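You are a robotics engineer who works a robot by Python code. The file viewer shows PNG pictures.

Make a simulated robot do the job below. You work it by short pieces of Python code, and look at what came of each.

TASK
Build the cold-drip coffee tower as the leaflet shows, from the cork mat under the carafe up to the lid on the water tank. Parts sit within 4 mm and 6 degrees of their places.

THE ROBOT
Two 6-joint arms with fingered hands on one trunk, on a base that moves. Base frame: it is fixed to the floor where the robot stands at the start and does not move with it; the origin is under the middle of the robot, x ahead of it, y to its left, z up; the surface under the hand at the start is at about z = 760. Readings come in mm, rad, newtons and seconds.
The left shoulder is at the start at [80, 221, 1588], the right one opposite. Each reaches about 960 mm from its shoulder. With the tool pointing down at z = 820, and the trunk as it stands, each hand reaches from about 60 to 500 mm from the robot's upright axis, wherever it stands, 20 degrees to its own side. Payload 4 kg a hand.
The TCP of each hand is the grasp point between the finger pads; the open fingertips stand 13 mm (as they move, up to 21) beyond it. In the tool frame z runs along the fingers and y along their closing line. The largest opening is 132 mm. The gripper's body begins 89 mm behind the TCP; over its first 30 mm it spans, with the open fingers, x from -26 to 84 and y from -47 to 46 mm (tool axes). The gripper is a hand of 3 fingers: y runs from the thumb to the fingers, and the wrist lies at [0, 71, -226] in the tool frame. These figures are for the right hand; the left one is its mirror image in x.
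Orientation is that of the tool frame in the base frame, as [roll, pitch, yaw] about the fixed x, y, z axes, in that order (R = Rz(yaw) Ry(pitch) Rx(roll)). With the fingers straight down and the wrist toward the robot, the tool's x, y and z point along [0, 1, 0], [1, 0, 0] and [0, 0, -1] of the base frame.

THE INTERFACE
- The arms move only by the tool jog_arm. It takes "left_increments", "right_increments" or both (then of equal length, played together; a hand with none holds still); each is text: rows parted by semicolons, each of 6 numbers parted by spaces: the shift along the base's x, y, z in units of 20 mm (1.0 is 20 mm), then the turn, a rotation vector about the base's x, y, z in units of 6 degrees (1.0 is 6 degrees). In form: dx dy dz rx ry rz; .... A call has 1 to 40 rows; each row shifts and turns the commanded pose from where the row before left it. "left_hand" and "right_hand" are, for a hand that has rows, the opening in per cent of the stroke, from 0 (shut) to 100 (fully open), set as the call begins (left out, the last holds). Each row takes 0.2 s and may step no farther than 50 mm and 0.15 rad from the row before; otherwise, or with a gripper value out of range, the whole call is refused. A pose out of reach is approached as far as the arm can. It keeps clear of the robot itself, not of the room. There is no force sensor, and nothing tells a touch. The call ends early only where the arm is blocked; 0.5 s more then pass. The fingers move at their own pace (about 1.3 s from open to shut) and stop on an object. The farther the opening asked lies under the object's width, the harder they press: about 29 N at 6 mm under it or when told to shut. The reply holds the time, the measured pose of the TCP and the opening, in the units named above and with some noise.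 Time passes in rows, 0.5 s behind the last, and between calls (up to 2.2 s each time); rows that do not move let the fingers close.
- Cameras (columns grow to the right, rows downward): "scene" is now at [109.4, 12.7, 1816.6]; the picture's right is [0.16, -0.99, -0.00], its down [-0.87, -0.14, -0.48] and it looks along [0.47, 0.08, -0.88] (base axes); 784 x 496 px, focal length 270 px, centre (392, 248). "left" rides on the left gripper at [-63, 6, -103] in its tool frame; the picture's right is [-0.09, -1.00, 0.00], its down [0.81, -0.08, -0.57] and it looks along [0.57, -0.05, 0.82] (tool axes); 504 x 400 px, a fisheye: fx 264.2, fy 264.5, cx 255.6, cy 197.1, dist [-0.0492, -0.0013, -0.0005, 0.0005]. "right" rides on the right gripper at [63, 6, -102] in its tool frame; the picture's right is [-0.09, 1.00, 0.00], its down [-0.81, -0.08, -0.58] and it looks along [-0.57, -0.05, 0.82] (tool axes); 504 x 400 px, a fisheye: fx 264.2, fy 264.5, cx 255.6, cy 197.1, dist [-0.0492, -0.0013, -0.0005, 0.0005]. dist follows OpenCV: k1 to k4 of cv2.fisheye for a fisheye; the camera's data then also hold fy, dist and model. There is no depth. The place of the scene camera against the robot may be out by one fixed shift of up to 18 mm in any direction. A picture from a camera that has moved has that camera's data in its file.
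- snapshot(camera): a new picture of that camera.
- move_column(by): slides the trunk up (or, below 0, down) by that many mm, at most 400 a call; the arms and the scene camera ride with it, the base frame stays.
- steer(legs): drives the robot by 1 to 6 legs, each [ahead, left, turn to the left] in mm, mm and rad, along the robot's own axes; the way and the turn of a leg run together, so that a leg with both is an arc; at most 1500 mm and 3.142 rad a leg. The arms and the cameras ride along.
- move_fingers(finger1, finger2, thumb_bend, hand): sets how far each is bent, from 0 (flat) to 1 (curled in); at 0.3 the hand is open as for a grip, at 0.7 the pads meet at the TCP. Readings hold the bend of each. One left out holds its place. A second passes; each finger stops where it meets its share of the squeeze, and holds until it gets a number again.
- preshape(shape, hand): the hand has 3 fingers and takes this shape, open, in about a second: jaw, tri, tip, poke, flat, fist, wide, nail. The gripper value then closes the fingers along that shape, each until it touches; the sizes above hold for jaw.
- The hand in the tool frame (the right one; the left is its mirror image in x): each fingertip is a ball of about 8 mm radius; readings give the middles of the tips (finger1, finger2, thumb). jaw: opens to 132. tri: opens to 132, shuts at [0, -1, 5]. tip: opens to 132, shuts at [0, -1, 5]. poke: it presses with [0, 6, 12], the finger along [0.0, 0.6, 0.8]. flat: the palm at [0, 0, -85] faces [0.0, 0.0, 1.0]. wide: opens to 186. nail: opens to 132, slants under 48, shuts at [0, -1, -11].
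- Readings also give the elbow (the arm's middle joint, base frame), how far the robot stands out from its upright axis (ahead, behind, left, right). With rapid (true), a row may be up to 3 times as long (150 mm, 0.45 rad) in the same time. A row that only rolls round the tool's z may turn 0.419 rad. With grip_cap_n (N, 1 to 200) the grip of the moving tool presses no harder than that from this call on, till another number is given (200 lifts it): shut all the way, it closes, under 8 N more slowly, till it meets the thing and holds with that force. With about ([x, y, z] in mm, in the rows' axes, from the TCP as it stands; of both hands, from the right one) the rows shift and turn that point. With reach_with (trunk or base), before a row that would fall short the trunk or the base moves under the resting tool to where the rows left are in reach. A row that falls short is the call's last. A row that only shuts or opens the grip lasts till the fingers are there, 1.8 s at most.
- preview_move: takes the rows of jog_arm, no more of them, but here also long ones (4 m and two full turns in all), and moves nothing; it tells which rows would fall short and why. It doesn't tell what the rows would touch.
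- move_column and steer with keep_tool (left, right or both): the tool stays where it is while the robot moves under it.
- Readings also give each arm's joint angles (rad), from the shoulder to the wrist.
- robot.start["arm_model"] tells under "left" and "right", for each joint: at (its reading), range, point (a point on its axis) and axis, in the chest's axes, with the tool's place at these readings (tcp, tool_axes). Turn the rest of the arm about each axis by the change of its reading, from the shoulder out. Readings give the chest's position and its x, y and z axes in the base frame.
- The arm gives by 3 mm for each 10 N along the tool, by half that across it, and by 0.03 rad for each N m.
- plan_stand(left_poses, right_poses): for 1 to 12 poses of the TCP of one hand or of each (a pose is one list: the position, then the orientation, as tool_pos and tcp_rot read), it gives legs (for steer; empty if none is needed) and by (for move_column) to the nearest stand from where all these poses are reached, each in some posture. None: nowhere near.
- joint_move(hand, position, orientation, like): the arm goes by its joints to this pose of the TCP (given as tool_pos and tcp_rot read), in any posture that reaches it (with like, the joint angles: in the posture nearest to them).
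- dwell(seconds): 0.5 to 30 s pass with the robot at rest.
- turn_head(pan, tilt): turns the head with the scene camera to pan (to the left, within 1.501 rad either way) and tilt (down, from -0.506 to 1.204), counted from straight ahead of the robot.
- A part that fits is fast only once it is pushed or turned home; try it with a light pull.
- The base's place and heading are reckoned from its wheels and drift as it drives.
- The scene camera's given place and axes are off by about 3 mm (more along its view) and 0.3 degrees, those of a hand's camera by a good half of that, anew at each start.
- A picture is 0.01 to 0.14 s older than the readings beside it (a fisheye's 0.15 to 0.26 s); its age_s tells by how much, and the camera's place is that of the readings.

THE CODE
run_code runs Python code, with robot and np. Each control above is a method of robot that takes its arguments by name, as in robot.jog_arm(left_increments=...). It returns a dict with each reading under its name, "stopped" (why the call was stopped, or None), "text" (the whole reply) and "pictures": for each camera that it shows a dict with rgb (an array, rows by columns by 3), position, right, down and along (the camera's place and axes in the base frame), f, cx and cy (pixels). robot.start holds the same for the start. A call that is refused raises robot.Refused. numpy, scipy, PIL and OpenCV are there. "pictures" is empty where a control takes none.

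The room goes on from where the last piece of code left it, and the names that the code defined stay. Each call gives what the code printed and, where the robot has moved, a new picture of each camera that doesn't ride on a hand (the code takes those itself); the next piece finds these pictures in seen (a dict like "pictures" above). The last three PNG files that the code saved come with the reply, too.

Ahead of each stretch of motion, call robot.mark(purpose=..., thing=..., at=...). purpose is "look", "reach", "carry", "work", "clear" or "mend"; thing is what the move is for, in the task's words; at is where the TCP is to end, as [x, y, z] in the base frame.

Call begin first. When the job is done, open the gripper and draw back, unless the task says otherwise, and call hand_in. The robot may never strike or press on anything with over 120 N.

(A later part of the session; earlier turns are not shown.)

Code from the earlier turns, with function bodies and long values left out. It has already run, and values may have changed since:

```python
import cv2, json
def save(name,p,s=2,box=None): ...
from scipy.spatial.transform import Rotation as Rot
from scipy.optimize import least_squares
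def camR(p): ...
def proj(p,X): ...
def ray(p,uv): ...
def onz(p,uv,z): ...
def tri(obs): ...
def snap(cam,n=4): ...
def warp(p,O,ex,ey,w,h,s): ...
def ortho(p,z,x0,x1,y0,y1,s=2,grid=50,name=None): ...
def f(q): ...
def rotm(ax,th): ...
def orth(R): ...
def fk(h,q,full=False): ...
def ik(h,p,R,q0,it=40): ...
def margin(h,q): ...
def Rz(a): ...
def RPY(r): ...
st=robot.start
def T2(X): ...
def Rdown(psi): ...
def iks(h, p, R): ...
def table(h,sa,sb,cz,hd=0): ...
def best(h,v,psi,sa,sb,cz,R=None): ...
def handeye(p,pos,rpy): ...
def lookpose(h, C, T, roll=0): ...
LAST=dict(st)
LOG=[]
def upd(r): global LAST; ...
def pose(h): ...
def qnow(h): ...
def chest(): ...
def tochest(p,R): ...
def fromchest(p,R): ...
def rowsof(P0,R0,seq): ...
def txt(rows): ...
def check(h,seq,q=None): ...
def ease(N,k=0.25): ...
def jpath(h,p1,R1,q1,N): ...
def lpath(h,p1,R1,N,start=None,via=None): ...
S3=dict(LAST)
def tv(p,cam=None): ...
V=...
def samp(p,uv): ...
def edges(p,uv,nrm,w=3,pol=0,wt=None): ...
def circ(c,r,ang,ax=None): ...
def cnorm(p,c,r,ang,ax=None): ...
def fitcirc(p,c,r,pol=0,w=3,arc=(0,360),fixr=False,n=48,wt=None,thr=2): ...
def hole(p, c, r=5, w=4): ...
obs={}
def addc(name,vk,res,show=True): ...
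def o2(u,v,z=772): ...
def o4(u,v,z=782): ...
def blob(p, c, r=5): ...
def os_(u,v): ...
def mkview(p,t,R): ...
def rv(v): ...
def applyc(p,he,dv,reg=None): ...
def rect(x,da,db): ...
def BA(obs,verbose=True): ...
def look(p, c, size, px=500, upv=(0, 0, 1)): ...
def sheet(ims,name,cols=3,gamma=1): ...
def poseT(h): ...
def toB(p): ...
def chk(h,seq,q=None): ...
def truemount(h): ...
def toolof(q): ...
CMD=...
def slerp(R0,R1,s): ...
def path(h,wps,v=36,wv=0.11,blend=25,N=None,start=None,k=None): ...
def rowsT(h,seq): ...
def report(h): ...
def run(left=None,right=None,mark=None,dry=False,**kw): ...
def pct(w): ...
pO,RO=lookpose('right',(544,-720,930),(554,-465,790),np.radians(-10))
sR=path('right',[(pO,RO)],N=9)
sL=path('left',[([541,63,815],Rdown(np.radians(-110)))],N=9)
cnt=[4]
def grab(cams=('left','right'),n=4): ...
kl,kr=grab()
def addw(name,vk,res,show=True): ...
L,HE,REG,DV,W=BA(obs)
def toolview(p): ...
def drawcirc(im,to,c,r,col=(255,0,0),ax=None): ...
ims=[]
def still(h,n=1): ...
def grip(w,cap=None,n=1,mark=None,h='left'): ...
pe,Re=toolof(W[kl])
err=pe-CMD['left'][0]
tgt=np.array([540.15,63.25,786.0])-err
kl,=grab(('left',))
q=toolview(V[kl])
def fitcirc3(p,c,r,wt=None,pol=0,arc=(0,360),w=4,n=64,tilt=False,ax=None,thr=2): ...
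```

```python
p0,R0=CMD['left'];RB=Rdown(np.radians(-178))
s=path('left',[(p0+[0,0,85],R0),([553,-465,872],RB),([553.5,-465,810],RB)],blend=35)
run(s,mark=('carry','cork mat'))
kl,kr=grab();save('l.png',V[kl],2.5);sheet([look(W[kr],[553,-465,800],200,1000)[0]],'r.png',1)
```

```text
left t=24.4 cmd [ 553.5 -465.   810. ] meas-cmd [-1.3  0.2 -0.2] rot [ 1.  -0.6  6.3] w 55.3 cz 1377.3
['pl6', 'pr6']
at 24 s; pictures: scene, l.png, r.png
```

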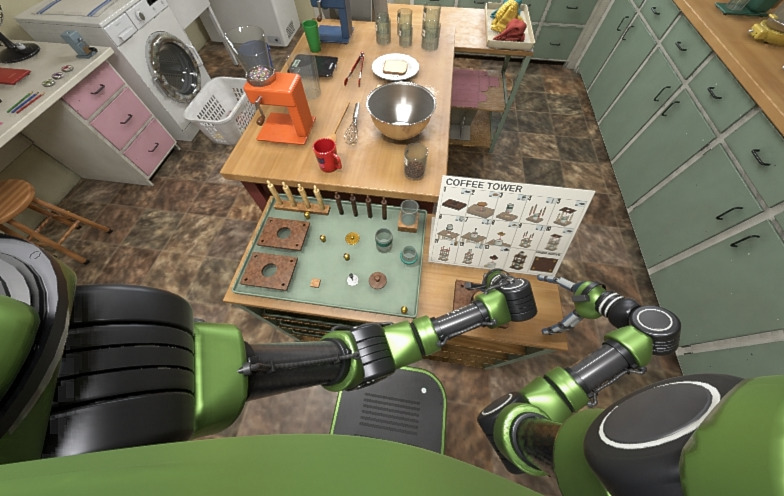

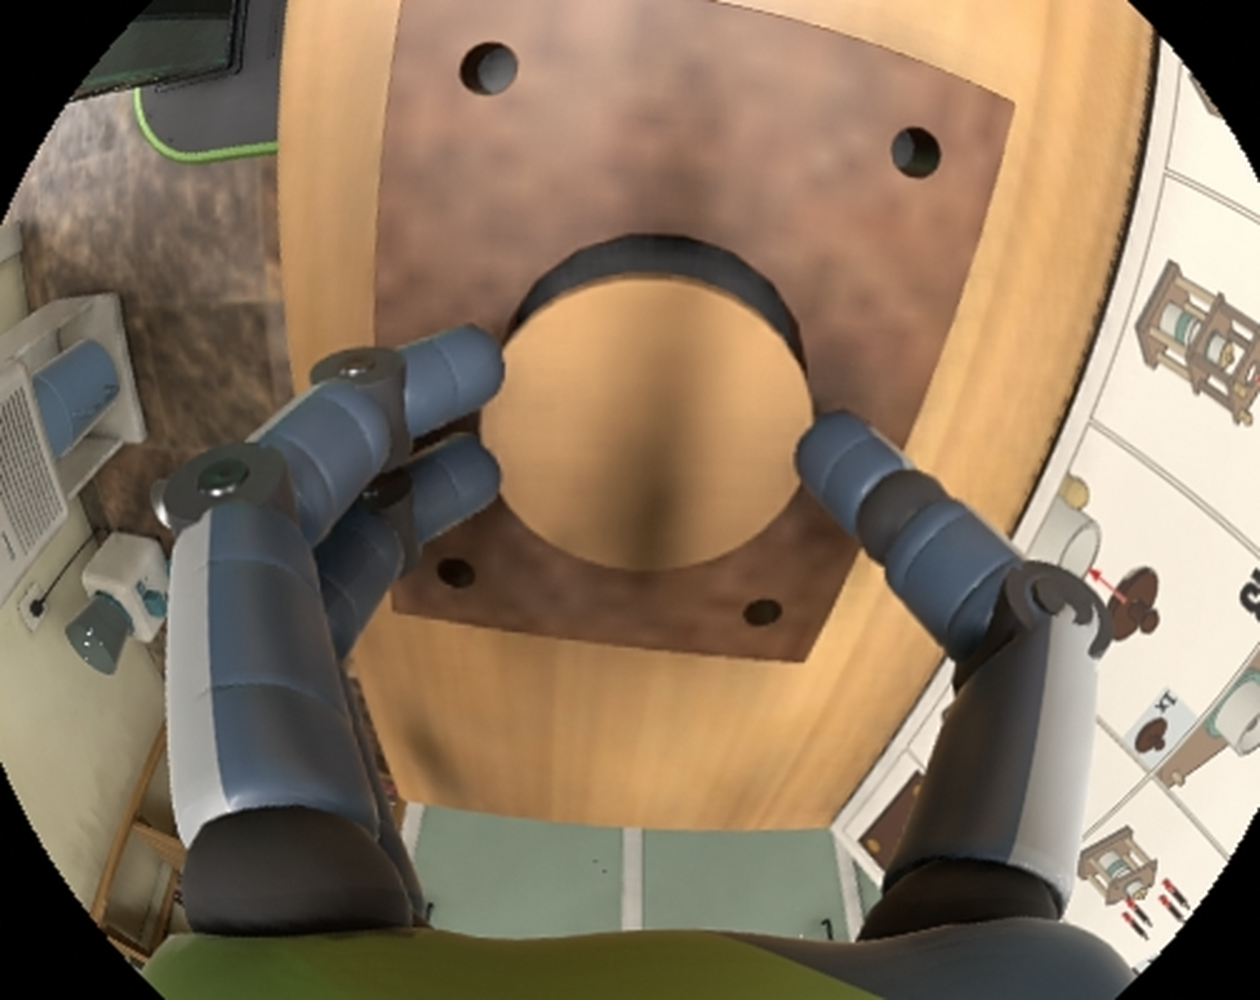

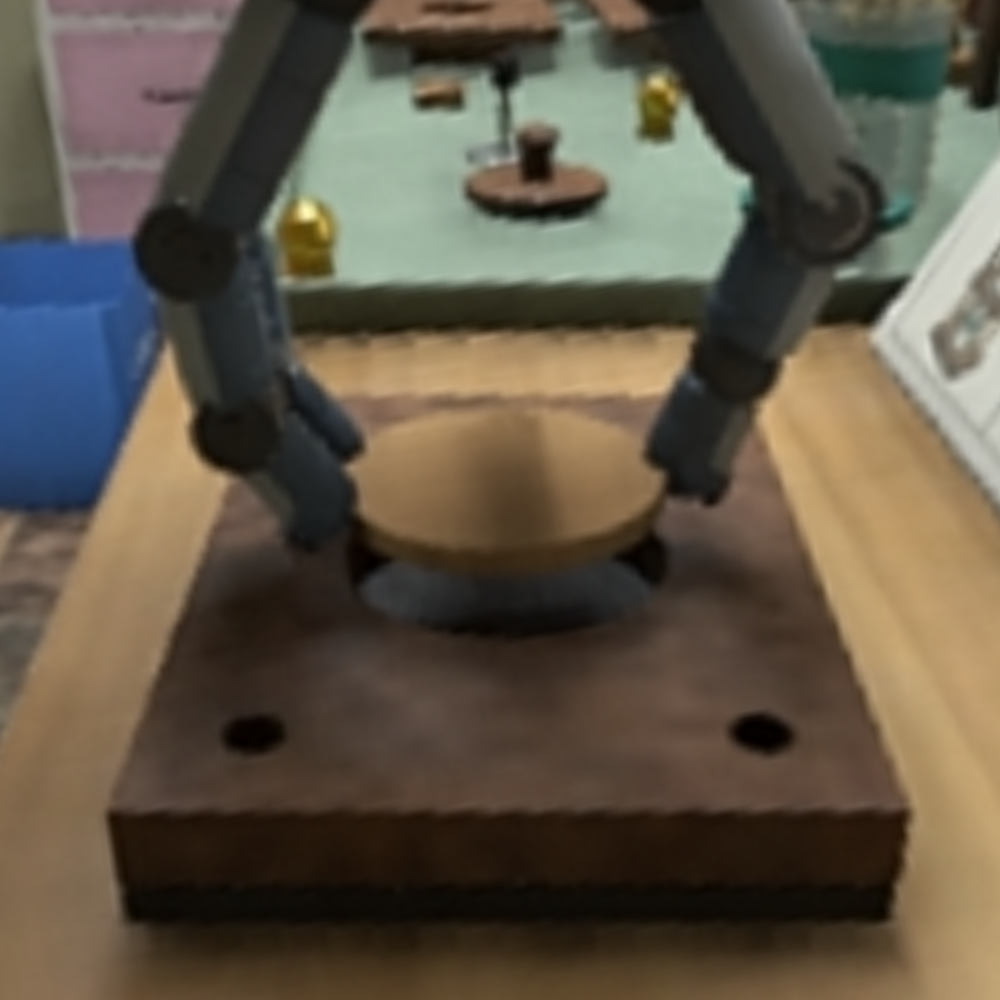

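```python
for k in (kl,kr):
    for nm in ('H1','H2','H3','H4'):
        c=hole(W[k],L[nm])[0];addw(nm,k,fitcirc(W[k],c,5,wt=(1,0,-0.4),w=2,n=32))
L,HE,REG,DV,W=BA(obs)
def multicirc(items,c,r,fixr=False,tilt=False,w=3):
    """items: (view, dz, arcs, wt); one horizontal circle family on a common axis"""
    x=np.r_[c,r,0,0]
    for ww in (w,max(1.5,w/2),1.2):
        D=[]
        for p,dz,arc,wt in items:
            ang=np.radians(np.concatenate([np.linspace(*a,max(4,int((a[1]-a[0])/6))) for a in arc]));ax=np.array([x[4],x[5],1])
            uv,nn=cnorm(p,x[:3]+dz*ax,x[3],ang,ax);e,s=edges(p,uv,nn,ww,0,wt);m=s>max(1.5,0.25*np.median(s));D.append((p,dz,ang[m],e[m],nn[m]))
        def f(y,det=False):
            ax=np.array([y[4],y[5],1]) if tilt else np.array([0,0,1.])
            o=[((proj(p,circ(y[:3]+dz*ax,r if fixr else y[3],a,ax))-e)*nn).sum(1) for p,dz,a,e,nn in D]
            return o if det else np.concatenate(o)
        x=least_squares(f,x,loss='cauchy',f_scale=0.3).x
    return np.round(x,3),[round(float(np.median(np.abs(o))),2) for o in f(x,True)]
pe,Re=toolof(W[kl]);print('tool',pe,pe-CMD['left'][0],Rot.from_matrix(Re@CMD['left'][1].T).as_rotvec())
c0=pe+Re@[0.6,0.2,4.6];print(c0)
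print(fitcirc3(W[kl],c0,32,wt=(-1,-1,0),arc=[(30,150),(215,325)]))
print(multicirc([(W[kl],0,[(30,150),(215,325)],(-1,-1,0)),(W[kr],0,[(215,325)],(-1,-1,0))],c0,32))
print(multicirc([(W[kl],0,[(30,150),(215,325)],(-1,-1,0)),(W[kr],0,[(215,325)],(-1,-1,0))],c0,32,tilt=True))
print('recess',fitcirc(W[kl],L['Hc'],33,arc=(30,150),wt=(1,0,0),fixr=True),L['Hc'])
ims=[]
for k in (kl,kr):
    im,to,_=look(W[k],[553,-465,797],100,700);drawcirc(im,to,c0,32);drawcirc(im,to,c0-[0,0,4],32,(0,0,255));drawcirc(im,to,L['Hc'],33,(0,255,0));ims.append(im)
sheet(ims,'a.png',2,0.7)
```

```text
H1 pl6 [ 513.6 -400.5  787.1] r 5.48 e 0.05 f 1.00 d [0.3 0.9]
H2 pl6 [ 509.1 -522.5  787.1] r 5.25 e 0.09 f 1.00 d [0.7 3.2]
H3 pl6 [ 591.9 -525.4  787.1] r 5.30 e 0.11 f 1.00 d [-0.5  3.5]
H4 pl6 [ 596.  -403.2  787.1] r 5.42 e 0.06 f 1.00 d [-1.3  1.4]
H1 pr6 [ 518.9 -410.8  787.1] r 4.50 e 0.26 f 0.81 d [ 5.6 -9.4]
H2 pr6 [ 509.4 -523.8  787.1] r 5.21 e 0.12 f 1.00 d [1.  1.9]
H3 pr6 [ 594.  -527.1  787.1] r 5.16 e 0.09 f 1.00 d [1.5 1.9]
H4 pr6 [ 598.3 -413.1  787.1] r 5.00 e 9.00 f 0.00 d [ 1.  -8.5]
spacing [ 83.994919   124.24082486] H,A,B [ 552.7 -464.4  787.8  -38.6  552.   224.5  795.6   15.8  697.1  226.9
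  795.6   17.5]
{'H1': [513.2, -400.7, 787.8], 'H2': [508.4, -524.8, 787.8], 'H3': [592.3, -528.1, 787.8], 'H4': [597.1, -403.9, 787.8], 'Hc': [552.7, -464.4, 787.8], 'A1': [510.9, 161.8, 795.6], 'A2': [509.0, 286.0, 795.6], 'A3': [593.0, 287.3, 795.6], 'A4': [594.9, 163.1, 795.6], 'Ac': [552.0, 224.5, 795.6], 'B1': [656.2, 164.0, 795.6], 'B2': [654.0, 288.3, 795.6], 'B3': [738.0, 289.7, 795.6], 'B4': [740.2, 165.5, 795.6], 'Bc': [697.1, 226.9, 795.6], 'cork': [540.4, 63.5, 782.9], 'filt': [569.2, -48.7, 770.6], 'gold': [724.8, -12.1, 773.7]}
{'left': array([-0.6,  1. , -0.1, -0.5, -3.3,  1.4]), 'right': array([ 0.7, -0.4,  0.1, -4.2,  1.5,  1.3]), 'scene': array([ 9.9, -1.9,  1.8, -3. ,  4.1,  6.6])} reg [-0.5  0.5  2.4]
pl0 [-0.4  1.3  0.9  0.7 -0.6  0.8] rms 0.09 max 0.23
pl1 [-1.1 -0.5 -0.9 -0.3  0.6 -1.1] rms 0.07 max 0.16
pl2 [-1.8  1.3 -0.2 -0.5 -1.9 -1.3] rms 0.08 max 0.27
pl3 [ 0.1 -0.8 -0.2  0.5  0.7  1.3] rms 0.10 max 0.35
pl4 [ 1.2 -0.2 -0.6  0.2  0.6  0.6] rms 0.03 max 0.06
pl6 [-0.2 -0.3  2.   0.6  0.2 -2.2] rms 0.11 max 0.18
pr0 [ 0.6 -0.3  0.9 -0.4  0.3 -0.2] rms 0.11 max 0.20
pr1 [ 0.8 -0.3 -0.  -0.2 -0.1 -1.8] rms 0.17 max 0.26
pr2 [-1.1  2.7 -0.3  0.1  1.1  0.5] rms 0.13 max 0.24
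pr3 [ 1.  -0.1  0.3 -0.  -0.2 -0.5] rms 0.09 max 0.16
pr4 [ 0.9  0.6 -0.1 -0.9  0.1 -1.1] rms 0.07 max 0.12
pr6 [-0.3 -7.5 -1.5 22.   0.2  8.2] rms 0.78 max 1.76
ps3 [ 0.  -0.1 -0.  -0.2  0.4 -0.9] rms 0.10 max 0.24
tool [ 551.18979111 -466.17210633  811.03493852] [-2.31020889 -1.17210633  1.03493852] [0.00019419 0.00105247 0.00463579]
[ 551.00882331 -466.7786617   806.43501012]
(array([ 551.6006604 , -467.23241954,  807.27686208]), array([0., 0., 1.]), np.float64(0.22002582672698562), np.float64(0.953125))
(array([ 551.422, -466.399,  808.682,   31.569,    0.   ,    0.   ]), [0.21, 0.45])
(array([ 5.51300e+02, -4.66551e+02,  8.08504e+02,  3.16510e+01,
       -2.40000e-02, -3.00000e-03]), [0.16, 0.22])
recess (array([ 552.64867363, -464.28634505,  787.77333038]), 33, np.float64(0.16891700663328335), np.float64(1.0)) [ 552.72939683 -464.39506002  787.77333038]
at 24 s; pictures: a.png
```

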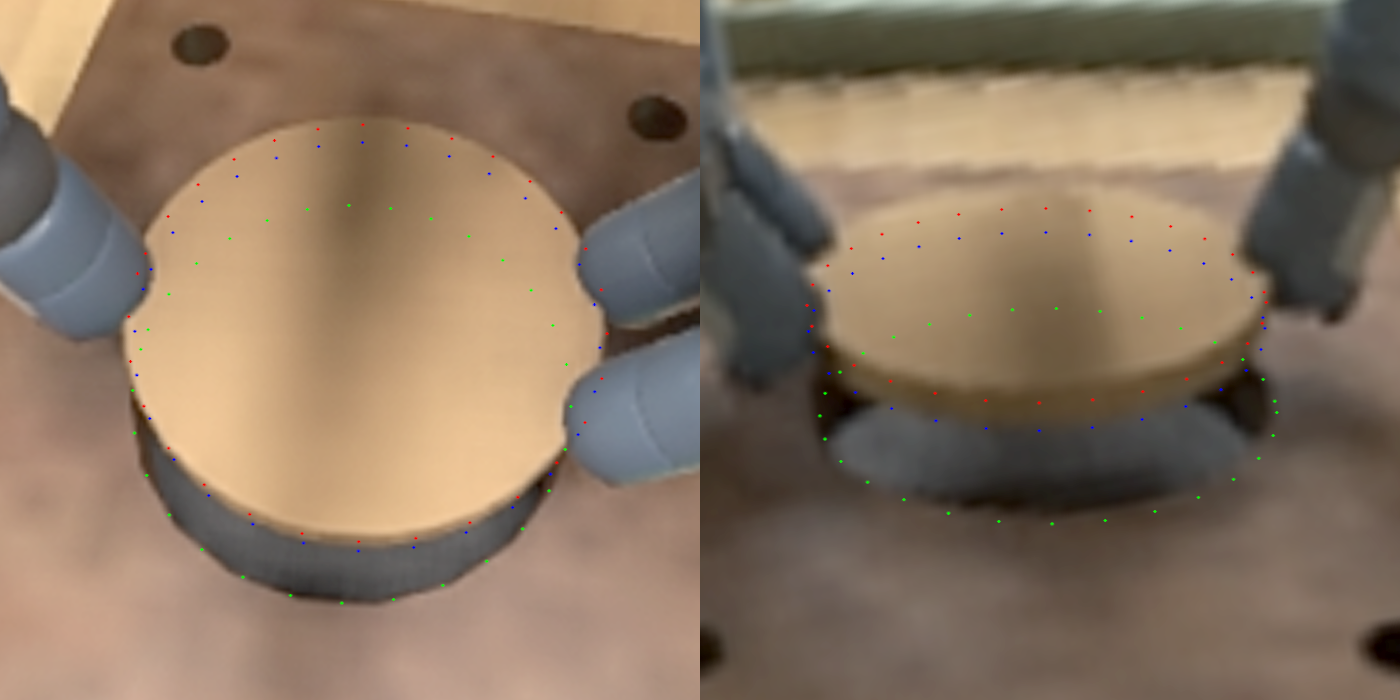

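```python
del obs[('H1','pr6')],obs[('H4','pr6')]
L,HE,REG,DV,W=BA(obs)
print([obs[(n,'pr6')][0]-obs[(n,'pr4')][0] for n in ('H2','H3')])
HY=np.arctan2(*(L['H4']-L['H1'])[[1,0]]);RH=Rz(HY);HC=L['Hc'].copy()
def hb(a,b,z=0): return HC+RH@np.array([a,b,z],float)
def linepts(p,A,B,n=20,w=3,wt=None,pol=0):
    X=A+(B-A)*np.linspace(0,1,n)[:,None];uv=proj(p,X);t=proj(p,X+(B-A)*1e-4)-uv;nn=np.stack([t[:,1],-t[:,0]],1);nn/=np.linalg.norm(nn,axis=1,keepdims=True)
    e,s=edges(p,uv,nn,w,pol,wt);return X,e,nn,s
for k in ('pr0','pr4','pl6','pr6'):
    out=[]
    for A,B,ax in ((hb(-62,-70),hb(-62,70),0),(hb(62,-70),hb(62,70),0),(hb(-50,-82),hb(50,-82),1),(hb(-50,82),hb(50,82),1)):
        X,e,nn,s=linepts(W[k],A,B);Y=(onz(W[k],e,HC[2])-HC)@RH;out.append('%.2f/%.2f'%(np.median(Y[:,ax]),np.median(np.abs(Y[:,ax]-np.median(Y[:,ax])))))
    print(k,out)
pe,Re=toolof(W[kl]);print('tool',pe,pe-CMD['left'][0],Rot.from_matrix(Re@CMD['left'][1].T).as_rotvec())
c0=pe+Re@[0.6,0.2,4.6];print(c0)
print(fitcirc3(W[kl],c0,32,wt=(-1,-1,0),arc=[(30,150),(215,325)]))
x,_=multicirc([(W[kl],0,[(-20,150),(215,325)],(-1,-1,0)),(W[kr],0,[(215,325),(60,120)],(-1,-1,0))],c0,32);print(x,_)
print(multicirc([(W[kl],0,[(-20,150),(215,325)],(-1,-1,0)),(W[kr],0,[(215,325),(60,120)],(-1,-1,0))],c0,32,tilt=True))
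print('recess',fitcirc(W[kl],L['Hc'],33,arc=(30,150),wt=(1,0,0),fixr=True),L['Hc'])
ims=[]
for k in (kl,kr):
    im,to,_=look(W[k],[553,-465,797],100,700);drawcirc(im,to,x[:3],x[3]);drawcirc(im,to,x[:3]-[0,0,5],x[3],(0,0,255));drawcirc(im,to,L['Hc'],33,(0,255,0));ims.append(im)
sheet(ims,'a.png',2,0.7)
```

```text
spacing [ 84.0521179 124.3254233] H,A,B [ 553.1 -464.7  786.9  -37.7  551.9  224.8  794.9   16.4  697.1  227.2
  794.9   18.1]
{'H1': [513.5, -401.0, 786.9], 'H2': [508.8, -525.3, 786.9], 'H3': [592.8, -528.4, 786.9], 'H4': [597.5, -404.2, 786.9], 'Hc': [553.1, -464.7, 786.9], 'A1': [510.9, 161.9, 794.9], 'A2': [508.8, 286.2, 794.9], 'A3': [592.9, 287.6, 794.9], 'A4': [594.9, 163.3, 794.9], 'Ac': [551.9, 224.8, 794.9], 'B1': [656.2, 164.3, 794.9], 'B2': [654.0, 288.6, 794.9], 'B3': [738.0, 290.1, 794.9], 'B4': [740.2, 165.8, 794.9], 'Bc': [697.1, 227.2, 794.9], 'cork': [540.4, 63.6, 782.2], 'filt': [569.3, -48.6, 769.9], 'gold': [725.0, -11.9, 773.0]}
{'left': array([-0.5,  0.8,  0.3, -0.5, -3. ,  1.1]), 'right': array([ 0.7,  0.2,  0.2, -0.9,  1. ,  1.1]), 'scene': array([10.2, -1.8,  1.8, -3. ,  3.9,  6.1])} reg [-0.5  0.3  2.8]
pl0 [-0.2  1.2  0.9  0.7 -0.7  0.6] rms 0.09 max 0.23
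pl1 [-1.2 -0.5 -0.9 -0.3  0.7 -1.3] rms 0.07 max 0.17
pl2 [-1.9  1.3 -0.2 -0.4 -1.9 -1.2] rms 0.08 max 0.28
pl3 [ 0.  -0.8 -0.2  0.5  0.7  1.5] rms 0.10 max 0.36
pl4 [ 1.1 -0.2 -0.7  0.2  0.6  0.7] rms 0.03 max 0.07
pl6 [ 0.1 -0.5  1.7  0.5  0.2 -1.8] rms 0.11 max 0.18
pr0 [ 0.6 -0.4  1.  -1.   0.4  0.1] rms 0.11 max 0.20
pr1 [ 0.6 -0.1 -0.  -0.  -0.2 -1.2] rms 0.15 max 0.27
pr2 [-1.2  2.2 -0.2  0.1  1.   1. ] rms 0.10 max 0.15
pr3 [ 0.9 -0.5  0.4 -0.1 -0.3 -0.1] rms 0.10 max 0.15
pr4 [ 1.3 -0.2 -0.7  0.1  0.1 -0.3] rms 0.07 max 0.10
pr6 [-0.7 -0.4 -0.7 -0.4  0.2  0.3] rms 0.01 max 0.01
ps3 [ 0.  -0.1 -0.  -0.2  0.4 -0.9] rms 0.10 max 0.24
[array([-0.45452436,  0.25554761]), array([-0.30022012,  0.38881683])]
pr0 ['-62.13/0.13', '60.51/1.77', '-82.22/0.20', '82.32/0.18']
pr4 ['-62.02/0.21', '61.93/0.17', '-81.92/0.25', '81.92/0.56']
pl6 ['-61.98/0.19', '61.89/0.06', '-81.99/0.19', '82.25/0.39']
pr6 ['-61.76/0.17', '62.02/0.22', '-82.09/0.23', '82.54/0.94']
tool [ 551.49515164 -466.44181887  810.79396375] [-2.00484836 -1.44181887  0.79396375] [0.00013244 0.00102943 0.00501186]
[ 551.31451884 -467.0487251   806.19406847]
(array([ 551.98735898, -467.52474409,  806.53452617]), array([0., 0., 1.]), np.float64(0.216817388449789), np.float64(0.953125))
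[ 551.925 -467.473  806.624   31.967    0.       0.   ] [0.21, 0.24]
(array([ 5.51870e+02, -4.67482e+02,  8.06593e+02,  3.19390e+01,
       -1.50000e-02,  1.00000e-03]), [0.1, 0.16])
recess (array([ 553.04261773, -464.59429976,  786.94445632]), 33, np.float64(0.15874219850737087), np.float64(1.0)) [ 553.12590619 -464.72959082  786.94445632]
at 24 s; pictures: a.png
```

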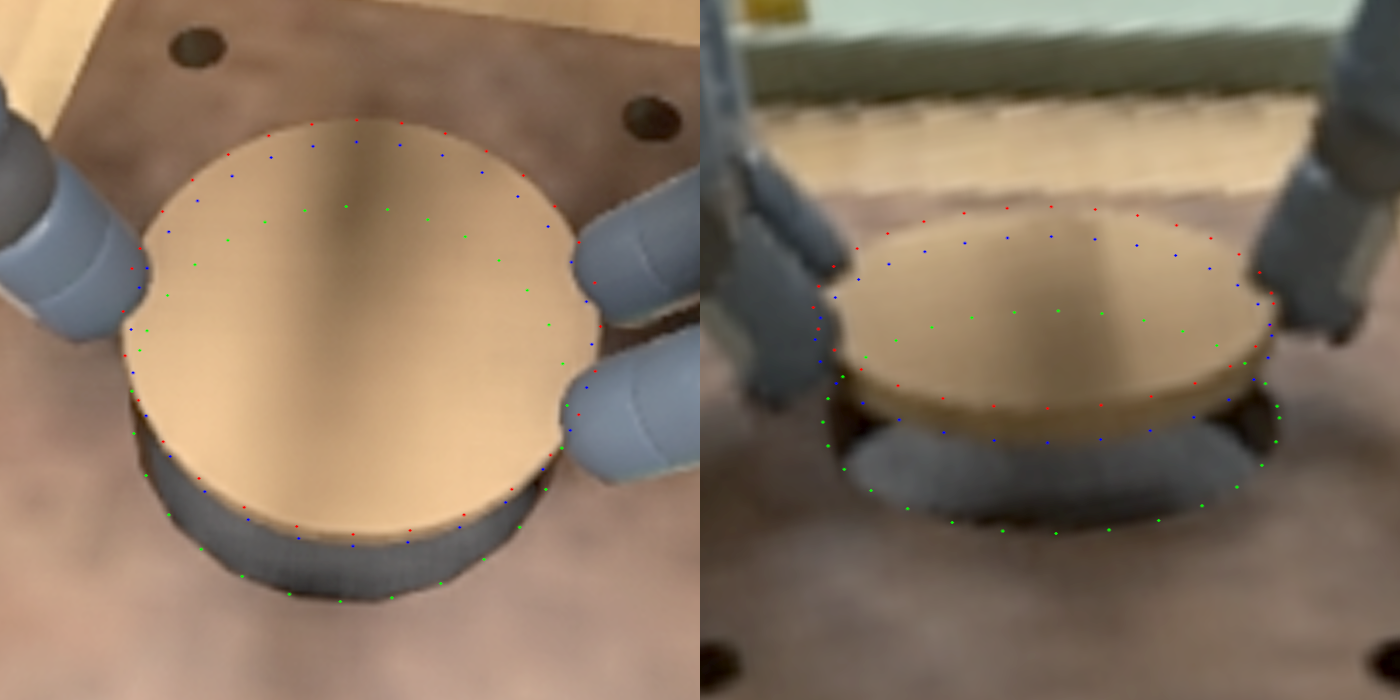

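```python
def nudge(d,rot=None,N=None,mark=None,about=None,h='left',**kw):
    p,R=CMD[h];p1=p+np.array(d,float);R1=R
    if rot is not None:
        Q=rv(np.array(rot,float));R1=Q@R
        if about is not None: p1=p1+(Q-np.eye(3))@(-np.asarray(about,float))
    return run(**{h:path(h,[(p1,R1)],N=N)},mark=mark,**kw)
def localize(key,circs=(),lines=(),sig=(1.2,2.0),w=3,show=True,init=None):
    """circs: (centre,r,wt[,arcs]); lines: (A,B). Refines W[key]."""
    base=applyc(V[key],HE[V[key]['cam']],np.zeros(6));x=np.zeros(6) if init is None else init.copy();z6=np.zeros(6)
    for ww in (w,max(1.5,w*0.6),1.3):
        p=applyc(base,z6,x);samp(V[key],np.zeros((1,2)));p['_sp']=V[key]['_sp'];p['_id']=V[key]['_id'];D=[];Dl=[]
        for cdef in circs:
            c,r,wt=cdef[:3];arcs=cdef[3] if len(cdef)>3 else [(0,345)]
            ang=np.radians(np.concatenate([np.linspace(*a,max(4,int((a[1]-a[0])/(15 if r<12 else 8)))) for a in arcs]))
            uv,nn=cnorm(p,c,r,ang);e,s=edges(p,uv,nn,ww,0,wt);m=s>max(2,0.3*np.median(s))
            if m.sum()>0.4*len(m): D.append((circ(c,r,ang[m]),e[m],nn[m],len(cdef)<4 and m.mean()>0.85))
        for ld in lines:
            X,e,nn,s=linepts(p,ld[0],ld[1],14,ww,ld[2] if len(ld)>2 else None);m=s>max(2,0.3*np.median(s))
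            if m.sum()>3: D.append((X[m],e[m],nn[m],False))
        def f(y,det=False):
            q=applyc(base,z6,y);o=[]
            for X,e,nn,full in D:
                rr=((proj(q,X)-e)*nn).sum(1);o.append(rr-rr.mean() if full else rr)
            return o if det else np.r_[np.concatenate(o)/0.4,y[:3]/sig[0],y[3:]/sig[1]]
        x=least_squares(f,x,loss='soft_l1',f_scale=1).x
    W[key]=applyc(base,z6,x);DV[key]=x
    if show: print(key,'dv',np.round(x,1),'res',[round(float(np.median(np.abs(o))),2) for o in f(x,True)])
    return W[key]
HW=(1,0,-0.4)
def holes(names): return [(L[n],5.25,HW) for n in names]
BE={'front':(hb(-62,-75),hb(-62,75)),'back':(hb(62,-75),hb(62,75)),'right':(hb(-56,-82),hb(56,-82)),'left':(hb(-56,82),hb(56,82))}
nudge([1.2,2.75,-9.5],N=3,mark=('carry','cork mat'))
kl,kr=grab()
localize(kl,holes(['H1','H2','H3','H4']),[BE['front'],BE['back'],BE['right']]);localize(kr,holes(['H2','H3']),[(hb(-62,-75),hb(-62,-10)),(hb(62,-75),hb(62,-10)),BE['right']])
pe,Re=toolof(W[kl]);print('tool',pe,pe-CMD['left'][0]);c0=pe+Re@[1.0,-0.4,4.2]
x,_=multicirc([(W[kl],0,[(-20,150),(215,325)],(-1,-1,0)),(W[kr],0,[(215,325),(60,120)],(-1,-1,0))],c0,32,tilt=True);print(x,_,x[:3]-HC)
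ims=[]
for k in (kl,kr):
    im,to,_=look(W[k],[553,-465,790],110,700);drawcirc(im,to,x[:3],x[3]);drawcirc(im,to,L['Hc'],33,(0,255,0));ims.append(im)
sheet(ims,'a.png',2,0.7)
```

```text
left t=25.3 cmd [ 554.7 -462.2  800.5] meas-cmd [-1.  -2.2  1. ] rot [-4.1  2.4  7.3] w 55.3 cz 1377.4
['pl7', 'pr7']
pl7 dv [-0.9 -1.7  1.1 -0.9 -0.1 -2.7] res [0.14, 0.14, 0.15, 0.11, 0.22, 0.2, 0.09]
pr7 dv [-0.2 -0.9 -0.6 -0.6  0.8  0.9] res [0.1, 0.12, 0.2, 0.14, 0.11]
tool [ 552.7218497  -465.33003414  802.9869509 ] [-1.9781503  -3.08003414  2.4869509 ]
[ 5.53041e+02 -4.66110e+02  7.99363e+02  3.18440e+01 -1.40000e-02
 -1.00000e-03] [0.13, 0.17] [-0.08490619 -1.38040918 12.41854368]
at 25 s; pictures: scene, a.png
```

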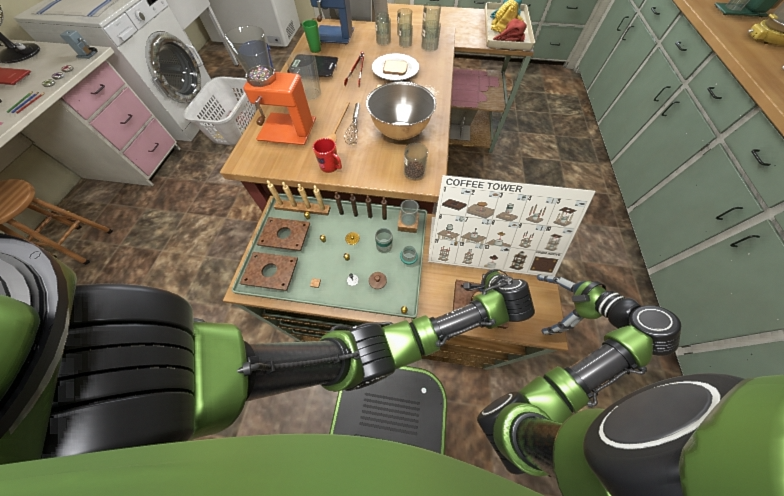

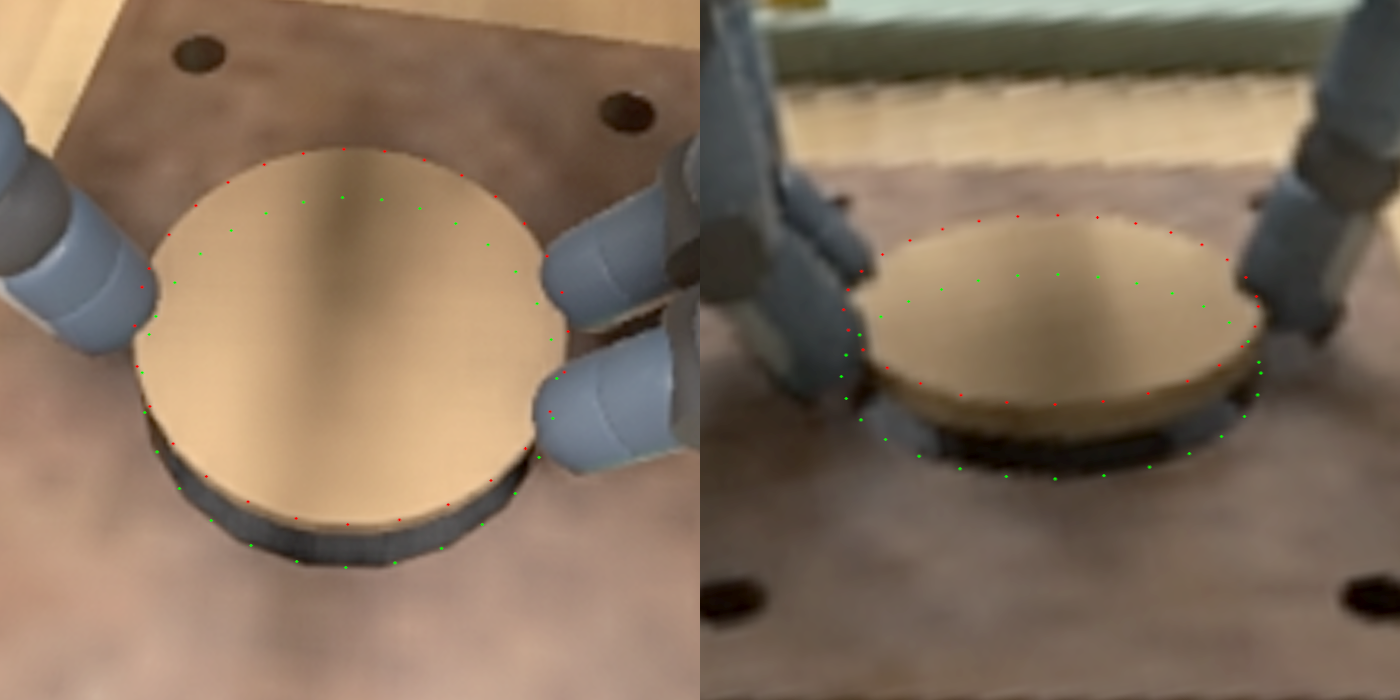

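```python
kl,kr=grab()
localize(kl,holes(['H1','H2','H3','H4']),[BE['front'],BE['back'],BE['right']]);localize(kr,holes(['H2','H3']),[(hb(-62,-75),hb(-62,-10)),(hb(62,-75),hb(62,-10)),BE['right']])
pe,Re=toolof(W[kl]);print('tool',pe,pe-CMD['left'][0],Rot.from_matrix(Re@CMD['left'][1].T).as_rotvec()*1000);c0=pe+Re@[1.0,-0.4,4.2]
x,_=multicirc([(W[kl],0,[(-20,150),(215,325)],(-1,-1,0)),(W[kr],0,[(215,325),(60,120)],(-1,-1,0))],c0,32,tilt=True);print(x,_,x[:3]-HC)
print(V['pl7']['position'],V[kl]['position'],V[kl]['age_s'],np.abs(V['pl7']['rgb'].astype(float)-V[kl]['rgb']).mean())
ims=[]
for c in ([513,-477,792],[593,-465,792]):
    im,to,_=look(W[kr],c,45,700)
    for z in range(787,806,3):
        a,b=to([[c[0]-15,c[1],z],[c[0]+15,c[1],z]]);cv2.line(im,tuple(a.astype(int)),tuple(b.astype(int)),(255,0,0),1)
    ims.append(im)
sheet(ims,'a.png',2,0.6)
```

```text
['pl8', 'pr8']
pl8 dv [-0.9 -1.7  1.1 -0.9 -0.  -2.7] res [0.14, 0.17, 0.11, 0.12, 0.23, 0.22, 0.09]
pr8 dv [-0.3 -0.9 -0.5 -0.7  0.6  1. ] res [0.13, 0.12, 0.2, 0.12, 0.12]
tool [ 552.71550632 -465.32904583  802.9863502 ] [-1.98449368 -3.07904583  2.4863502 ] [-2.80279315  0.13731189  5.26376093]
[ 5.53025e+02 -4.66091e+02  7.99400e+02  3.18400e+01 -1.50000e-02
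 -2.00000e-03] [0.12, 0.15] [-0.10090619 -1.36140918 12.45554368]
[ 545.0714402  -400.59888302  904.4       ] [ 545.0714402  -400.59888302  904.4       ] 0.237 2.0596064814814814
at 25 s; pictures: a.png
```

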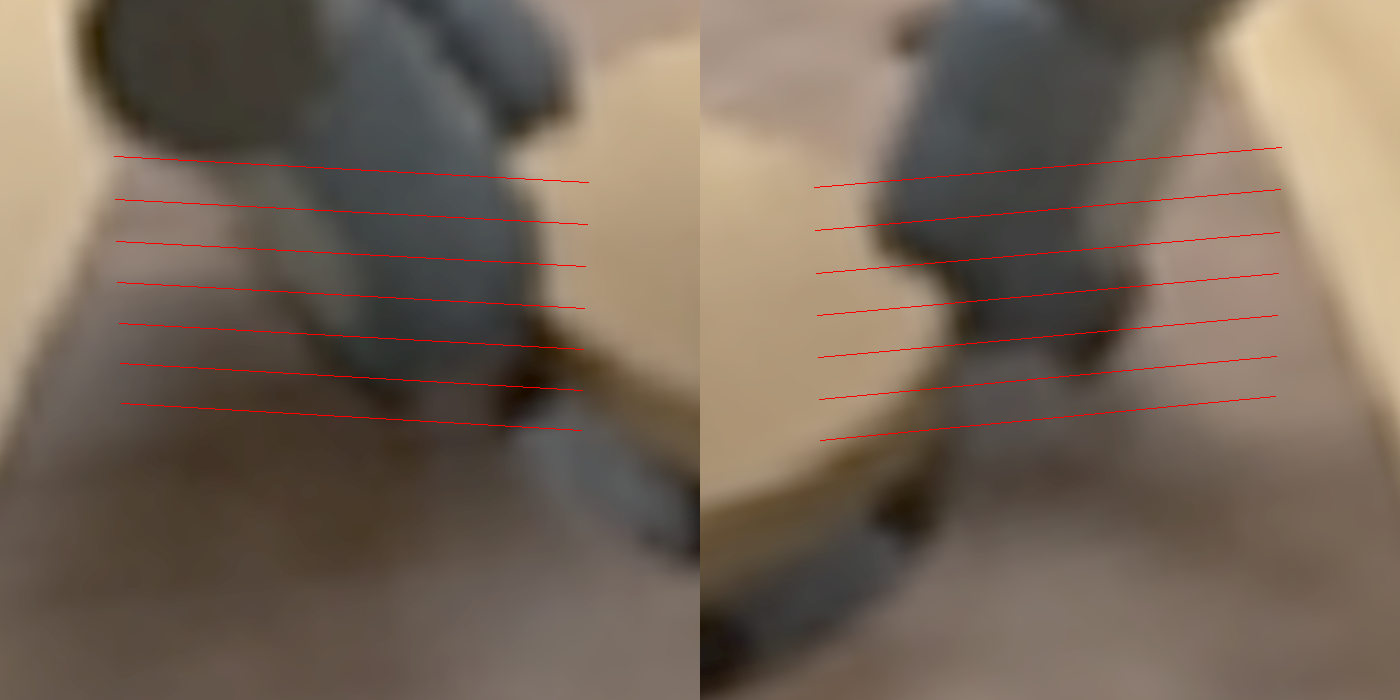

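```python
print([l['time'] for l in LOG])
r=upd(robot.dwell(seconds=0.5));report('left')
kl,kr=grab()
def corkfit():
    localize(kl,holes(['H1','H2','H3','H4']),[BE['front'],BE['back'],BE['right']]);localize(kr,holes(['H2','H3']),[(hb(-62,-75),hb(-62,-10)),(hb(62,-75),hb(62,-10)),BE['right']])
    pe,Re=toolof(W[kl]);print('tool',pe,pe-CMD['left'][0],Rot.from_matrix(Re@CMD['left'][1].T).as_rotvec()*1000);c0=pe+Re@[1.0,-0.4,4.2]
    x,_=multicirc([(W[kl],0,[(-20,150),(215,325)],(-1,-1,0)),(W[kr],0,[(215,325),(60,120)],(-1,-1,0))],c0,32,tilt=True);print(x,_,x[:3]-HC);return x
x=corkfit()
```

```text
[7.5, 9.9, 13.6, 16.7, 17.8, 19.5, 24.4, 25.3]
left t=25.8 cmd [ 554.7 -462.2  800.5] meas-cmd [-0.9 -1.9  0.9] rot [-6.1  3.4  7.3] w 55.3 cz 1377.4
['pl9', 'pr9']
pl9 dv [-0.7 -0.8 -1.6 -0.6 -0.1 -2. ] res [0.13, 0.12, 0.12, 0.11, 0.16, 0.12, 0.2]
pr9 dv [-0.6 -0.8 -0.6 -0.1  0.6  0.6] res [0.13, 0.08, 0.18, 0.1, 0.2]
tool [ 553.1124325  -464.22230695  800.22634599] [-1.5875675  -1.97230695 -0.27365401] [-3.33046946  2.1390423   6.98653008]
[ 5.53429e+02 -4.65139e+02  7.96347e+02  3.18610e+01 -1.30000e-02
  2.00000e-03] [0.11, 0.07] [ 0.30309381 -0.40940918  9.40254368]
at 26 s; pictures: scene
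```

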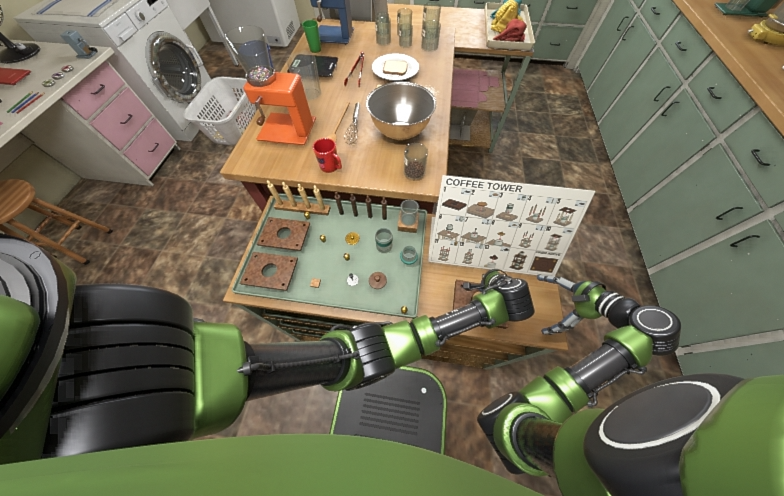

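```python
grip(76,n=3,mark=('clear','cork mat'))
kl,kr=grab()
sheet([look(W[k],[553,-465,785],130,700)[0] for k in (kl,kr)],'a.png',2,0.7)
```

```text
left t=27.8 cmd [ 554.7 -462.2  800.5] meas-cmd [-0.8 -1.4  0.4] rot [-1.2  4.6  5.3] w 69.8 cz 1379.3
['pl10', 'pr10']
at 28 s; pictures: scene, a.png
```

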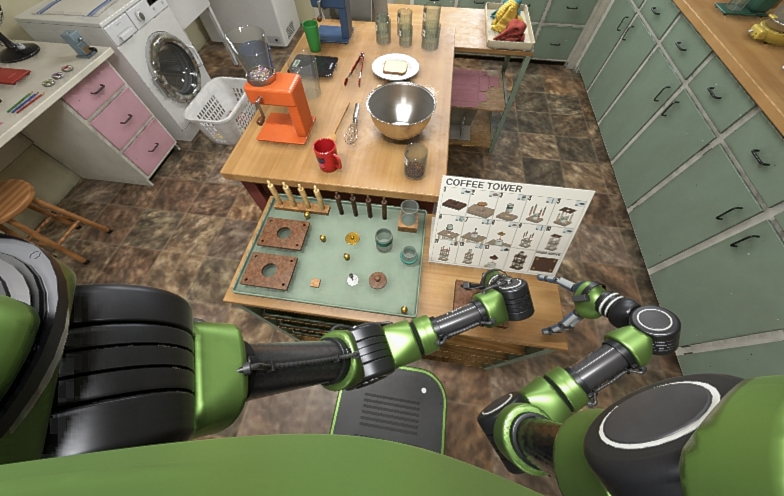

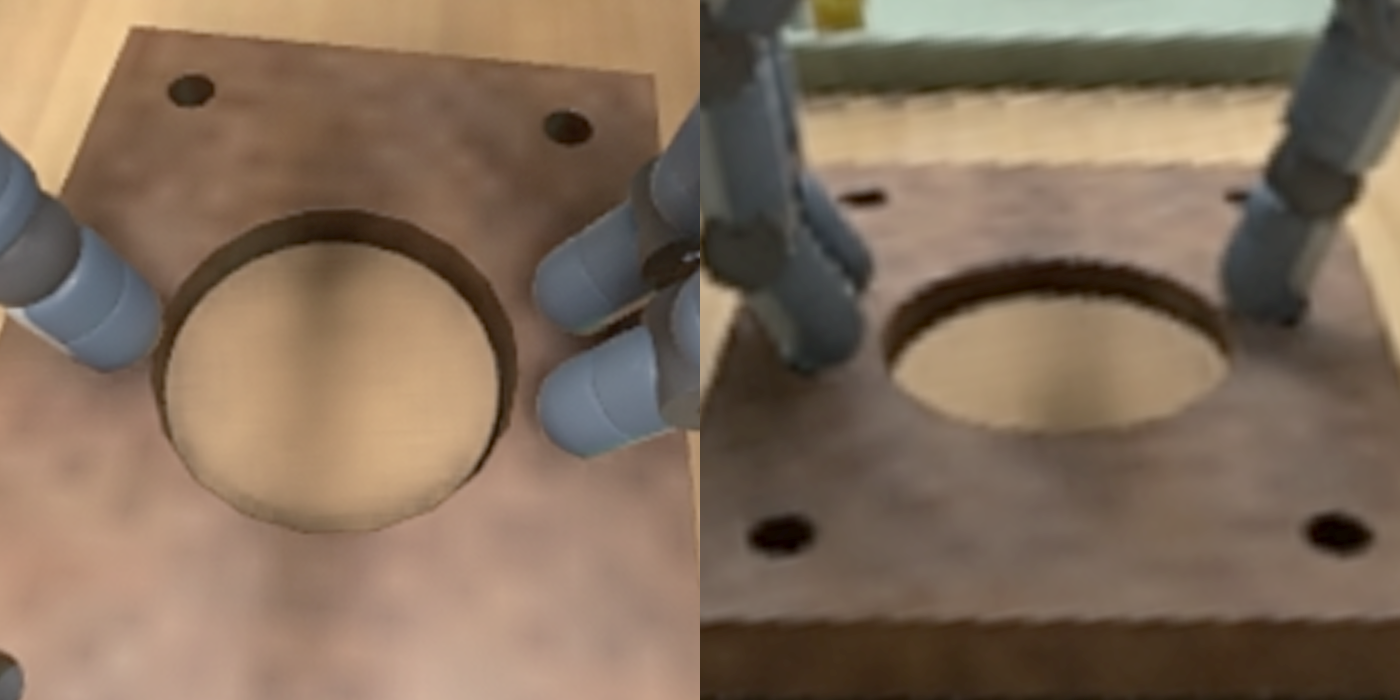

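```python
localize(kl,holes(['H1','H2','H3','H4']),[BE['front'],BE['back'],BE['right']]);localize(kr,holes(['H2','H3','H1']),[(hb(-62,-75),hb(-62,-10)),(hb(62,-75),hb(62,-10)),BE['right']])
print(toolof(W[kl])[0]-CMD['left'][0])
print('mat',multicirc([(W[kl],0,[(170,370)],(-1,-1,0)),(W[kr],0,[(20,160)],(-1,-1,0))],hb(0,0,-8),32,tilt=True))
def azim(p,c): d=p['position']-np.asarray(c);return np.degrees(np.arctan2(d[1],d[0]))
def near(p,c,h=70): a=azim(p,c);return [(a-h,a+h)]
def far(p,c,h=70): a=azim(p,c)+180;return [(a-h,a+h)]
c=np.array([712,-127,0.])
for nm,z,wt in (('band top',836,(1,0,0)),('band bottom',813,(1,0,0))):
    pass
def show(keys,c,size,circs,name='a.png',px=450,cols=3,gamma=0.8):
    ims=[]
    for k in keys:
        im,to,_=look(W[k],c,size,px);im=(255*(im/255.)**gamma).astype(np.uint8)
        for i,cc in enumerate(circs): drawcirc(im,to,cc[0],cc[1],[(255,0,0),(0,0,255),(255,0,255),(255,255,0)][i%4],ax=cc[2] if len(cc)>2 else None)
        ims.append(im)
    sheet(ims,name,min(cols,len(ims)))
show(['pl0','pl1','pl3','pr3','ps3','pr4'],[712,-127,810],130,[([712,-127,z],29) for z in (768,813,836,850)])
```

```text
pl10 dv [-2.1 -1.5 -0.6 -0.3  0.9 -2.3] res [0.12, 0.12, 0.14, 0.09, 0.13, 0.09, 0.12]
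pr10 dv [-0.7 -0.8 -0.3 -0.8  0.3  2. ] res [0.12, 0.19, 0.16, 0.17, 0.13, 0.19]
[-2.03344091 -1.5350293  -0.68799949]
mat (array([ 5.53882e+02, -4.64341e+02,  7.78059e+02,  3.17060e+01,
       -6.00000e-03, -2.00000e-03]), [0.08, 0.11])
at 28 s; pictures: a.png
```

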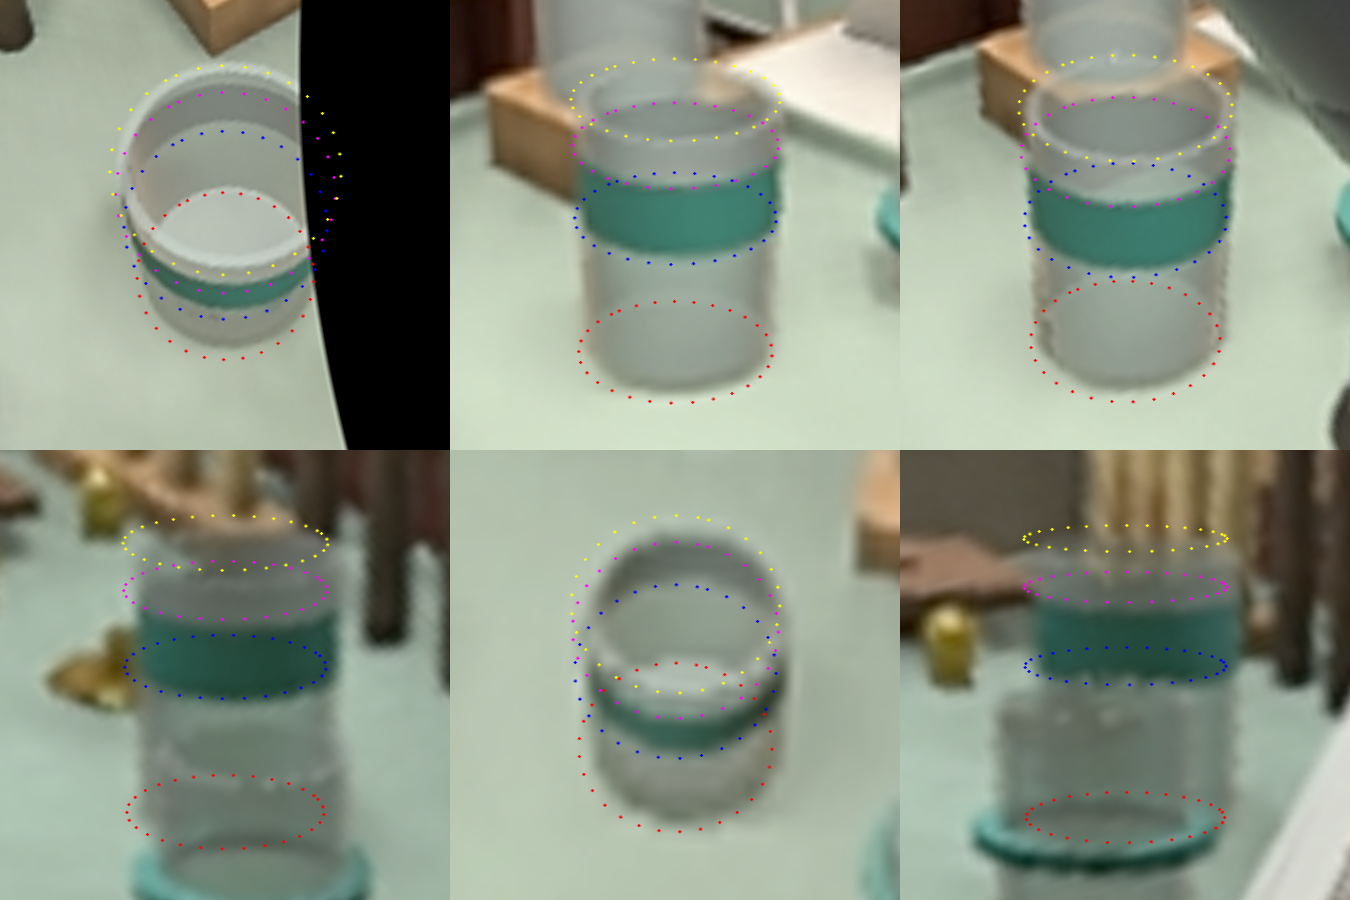

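```python
EZ=np.array([0,0,1.])
def P_c(k,c,r,arcs,wt=None,ax=None,step=7):
    ang=np.radians(np.concatenate([np.linspace(*a,max(4,int((a[1]-a[0])/step))) for a in arcs]))
    X=circ(c,r,ang,ax);return dict(k=k,X=X,T=circ(c,r,ang+1e-3,ax)-X,O=(X-c)/r,wt=wt)
def P_s(k,A,B,r,wt=None,n=12,sides=(-1,1)):
    A=np.asarray(A,float);B=np.asarray(B,float);ax=(B-A)/np.linalg.norm(B-A);d=W[k]['position']-A;d-=ax*(d@ax);D=np.linalg.norm(d);d/=D;s=np.cross(ax,d)
    X=[];O=[]
    for sg in sides:
        o=d*r/D+sg*s*np.sqrt(max(1e-6,1-(r/D)**2));X.append(A+(B-A)*np.linspace(0,1,n)[:,None]+r*o);O.append(np.tile(o,(n,1)))
    X=np.vstack(X);return dict(k=k,X=X,T=np.tile(ax*0.01,(len(X),1)),O=np.vstack(O),wt=wt)
def P_l(k,A,B,O,wt=None,n=12):
    A=np.asarray(A,float);B=np.asarray(B,float);return dict(k=k,X=A+(B-A)*np.linspace(0,1,n)[:,None],T=np.tile((B-A)*1e-4,(n,1)),O=np.tile(O,(n,1)),wt=wt)
def P_b(k,c,r,arcs=((0,350),),wt=None):
    c=np.asarray(c,float);d=W[k]['position']-c;D=np.linalg.norm(d);d/=D;e1=np.cross(EZ,d);e1/=np.linalg.norm(e1);e2=np.cross(d,e1)
    ang=np.radians(np.concatenate([np.linspace(*a,max(4,int((a[1]-a[0])/12))) for a in arcs]))[:,None];o=np.cos(ang)*e1+np.sin(ang)*e2
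    return dict(k=k,X=c+d*r*r/D+o*r*np.sqrt(1-(r/D)**2),T=(-np.sin(ang)*e1+np.cos(ang)*e2)*0.01,O=o,wt=wt)
def fit(model,x0,sig=None,ws=(3,2,1.3),thr=1.5,show=True):
    x=np.array(x0,float);x0=x.copy();sig=np.full(len(x),30.) if sig is None else np.array(sig,float)
    for ww in ws:
        D=[]
        for pr in model(x):
            p=W[pr['k']];samp(V[pr['k']],np.zeros((1,2)));p['_sp']=V[pr['k']]['_sp'];p['_id']=V[pr['k']]['_id']
            uv=proj(p,pr['X']);t=proj(p,pr['X']+pr['T'])-uv;nn=np.stack([t[:,1],-t[:,0]],1);nn/=np.linalg.norm(nn,axis=1,keepdims=True)
            nn*=np.sign(((proj(p,pr['X']+0.1*pr['O'])-uv)*nn).sum(1))[:,None]
            e,s=edges(p,uv,nn,ww,0,pr['wt']);m=(s>max(thr,0.3*np.median(s)))&(uv[:,0]>3)&(uv[:,1]>3)&(uv[:,0]<p['rgb'].shape[1]-4)&(uv[:,1]<p['rgb'].shape[0]-4);D.append((m,e[m],nn[m]))
        def f(y,det=False):
            o=[((proj(W[pr['k']],pr['X'][m])-e)*nn).sum(1) for pr,(m,e,nn) in zip(model(y),D)]
            return o if det else np.r_[np.concatenate(o)/0.3,(y-x0)/sig]
        o=least_squares(f,x,loss='soft_l1',f_scale=1,x_scale=np.minimum(sig,1));x=o.x
    if show:
        sd=np.sqrt(np.diag(np.linalg.pinv(o.jac.T@o.jac)))
        with np.printoptions(suppress=True,precision=3,linewidth=200): print(x,'sd',sd.round(2),'res',' '.join('%.2f(%d)'%(np.median(r) if len(r) else 0,len(r)) for r in f(x,True)))
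    return x
def overlay(prims,c,size,name='a.png',px=None,cols=3,gamma=0.75,keys=None):
    keys=keys or list(dict.fromkeys(p['k'] for p in prims));px=px or (700 if len(keys)<=2 else 450);ims=[]
    for k in keys:
        im,to,_=look(W[k],c,size,px);im=(255*(im/255.)**gamma).astype(np.uint8)
        for i,pr in enumerate([p for p in prims if p['k']==k]):
            for q in to(pr['X']): cv2.circle(im,(int(q[0]*16),int(q[1]*16)),16,[(255,0,0),(0,0,255),(255,0,255),(0,200,0)][i%4],-1,cv2.LINE_AA,4)
        ims.append(im)
    sheet(ims,name,min(cols,len(ims)))
np.set_printoptions(suppress=True,precision=2,linewidth=200)
def carafe(x):
    a,b,r,z1,z2,z0=x;o=[]
    for k in ('pl0','pl1','pl3','pr3','pr4'):
        ar=near(W[k],[715,-130,0],60)
        o+=[P_c(k,[a,b,z1],r,ar,(1,0,0)),P_c(k,[a,b,z2],r,ar,(-1,0,0))]
        if k!='pl0': o+=[P_s(k,[a,b,z1+2],[a,b,z2-2],r,(1,0,0),6)]
        if k in('pl0','pl1','pl3'): o+=[P_c(k,[a,b,z0],r-0.3,ar,(0,1,0))]
    return o
xc=fit(carafe,[715.5,-130,28,814,834,769]);overlay(carafe(xc),[715,-130,810],120)
```

```text
[ 713.909 -130.152   29.331  813.218  834.678  768.97 ] sd [0.11 0.1  0.1  0.12 0.11 0.19] res -0.18(14) -0.27(13) -0.03(16) 0.08(17) 0.20(17) 0.12(9) -0.15(17) -0.04(17) 0.16(17) 0.19(11) 0.22(17) -0.12(17) -0.13(17) 0.18(12) 0.12(17) -0.27(17) 0.39(8)
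at 28 s; pictures: a.png
```

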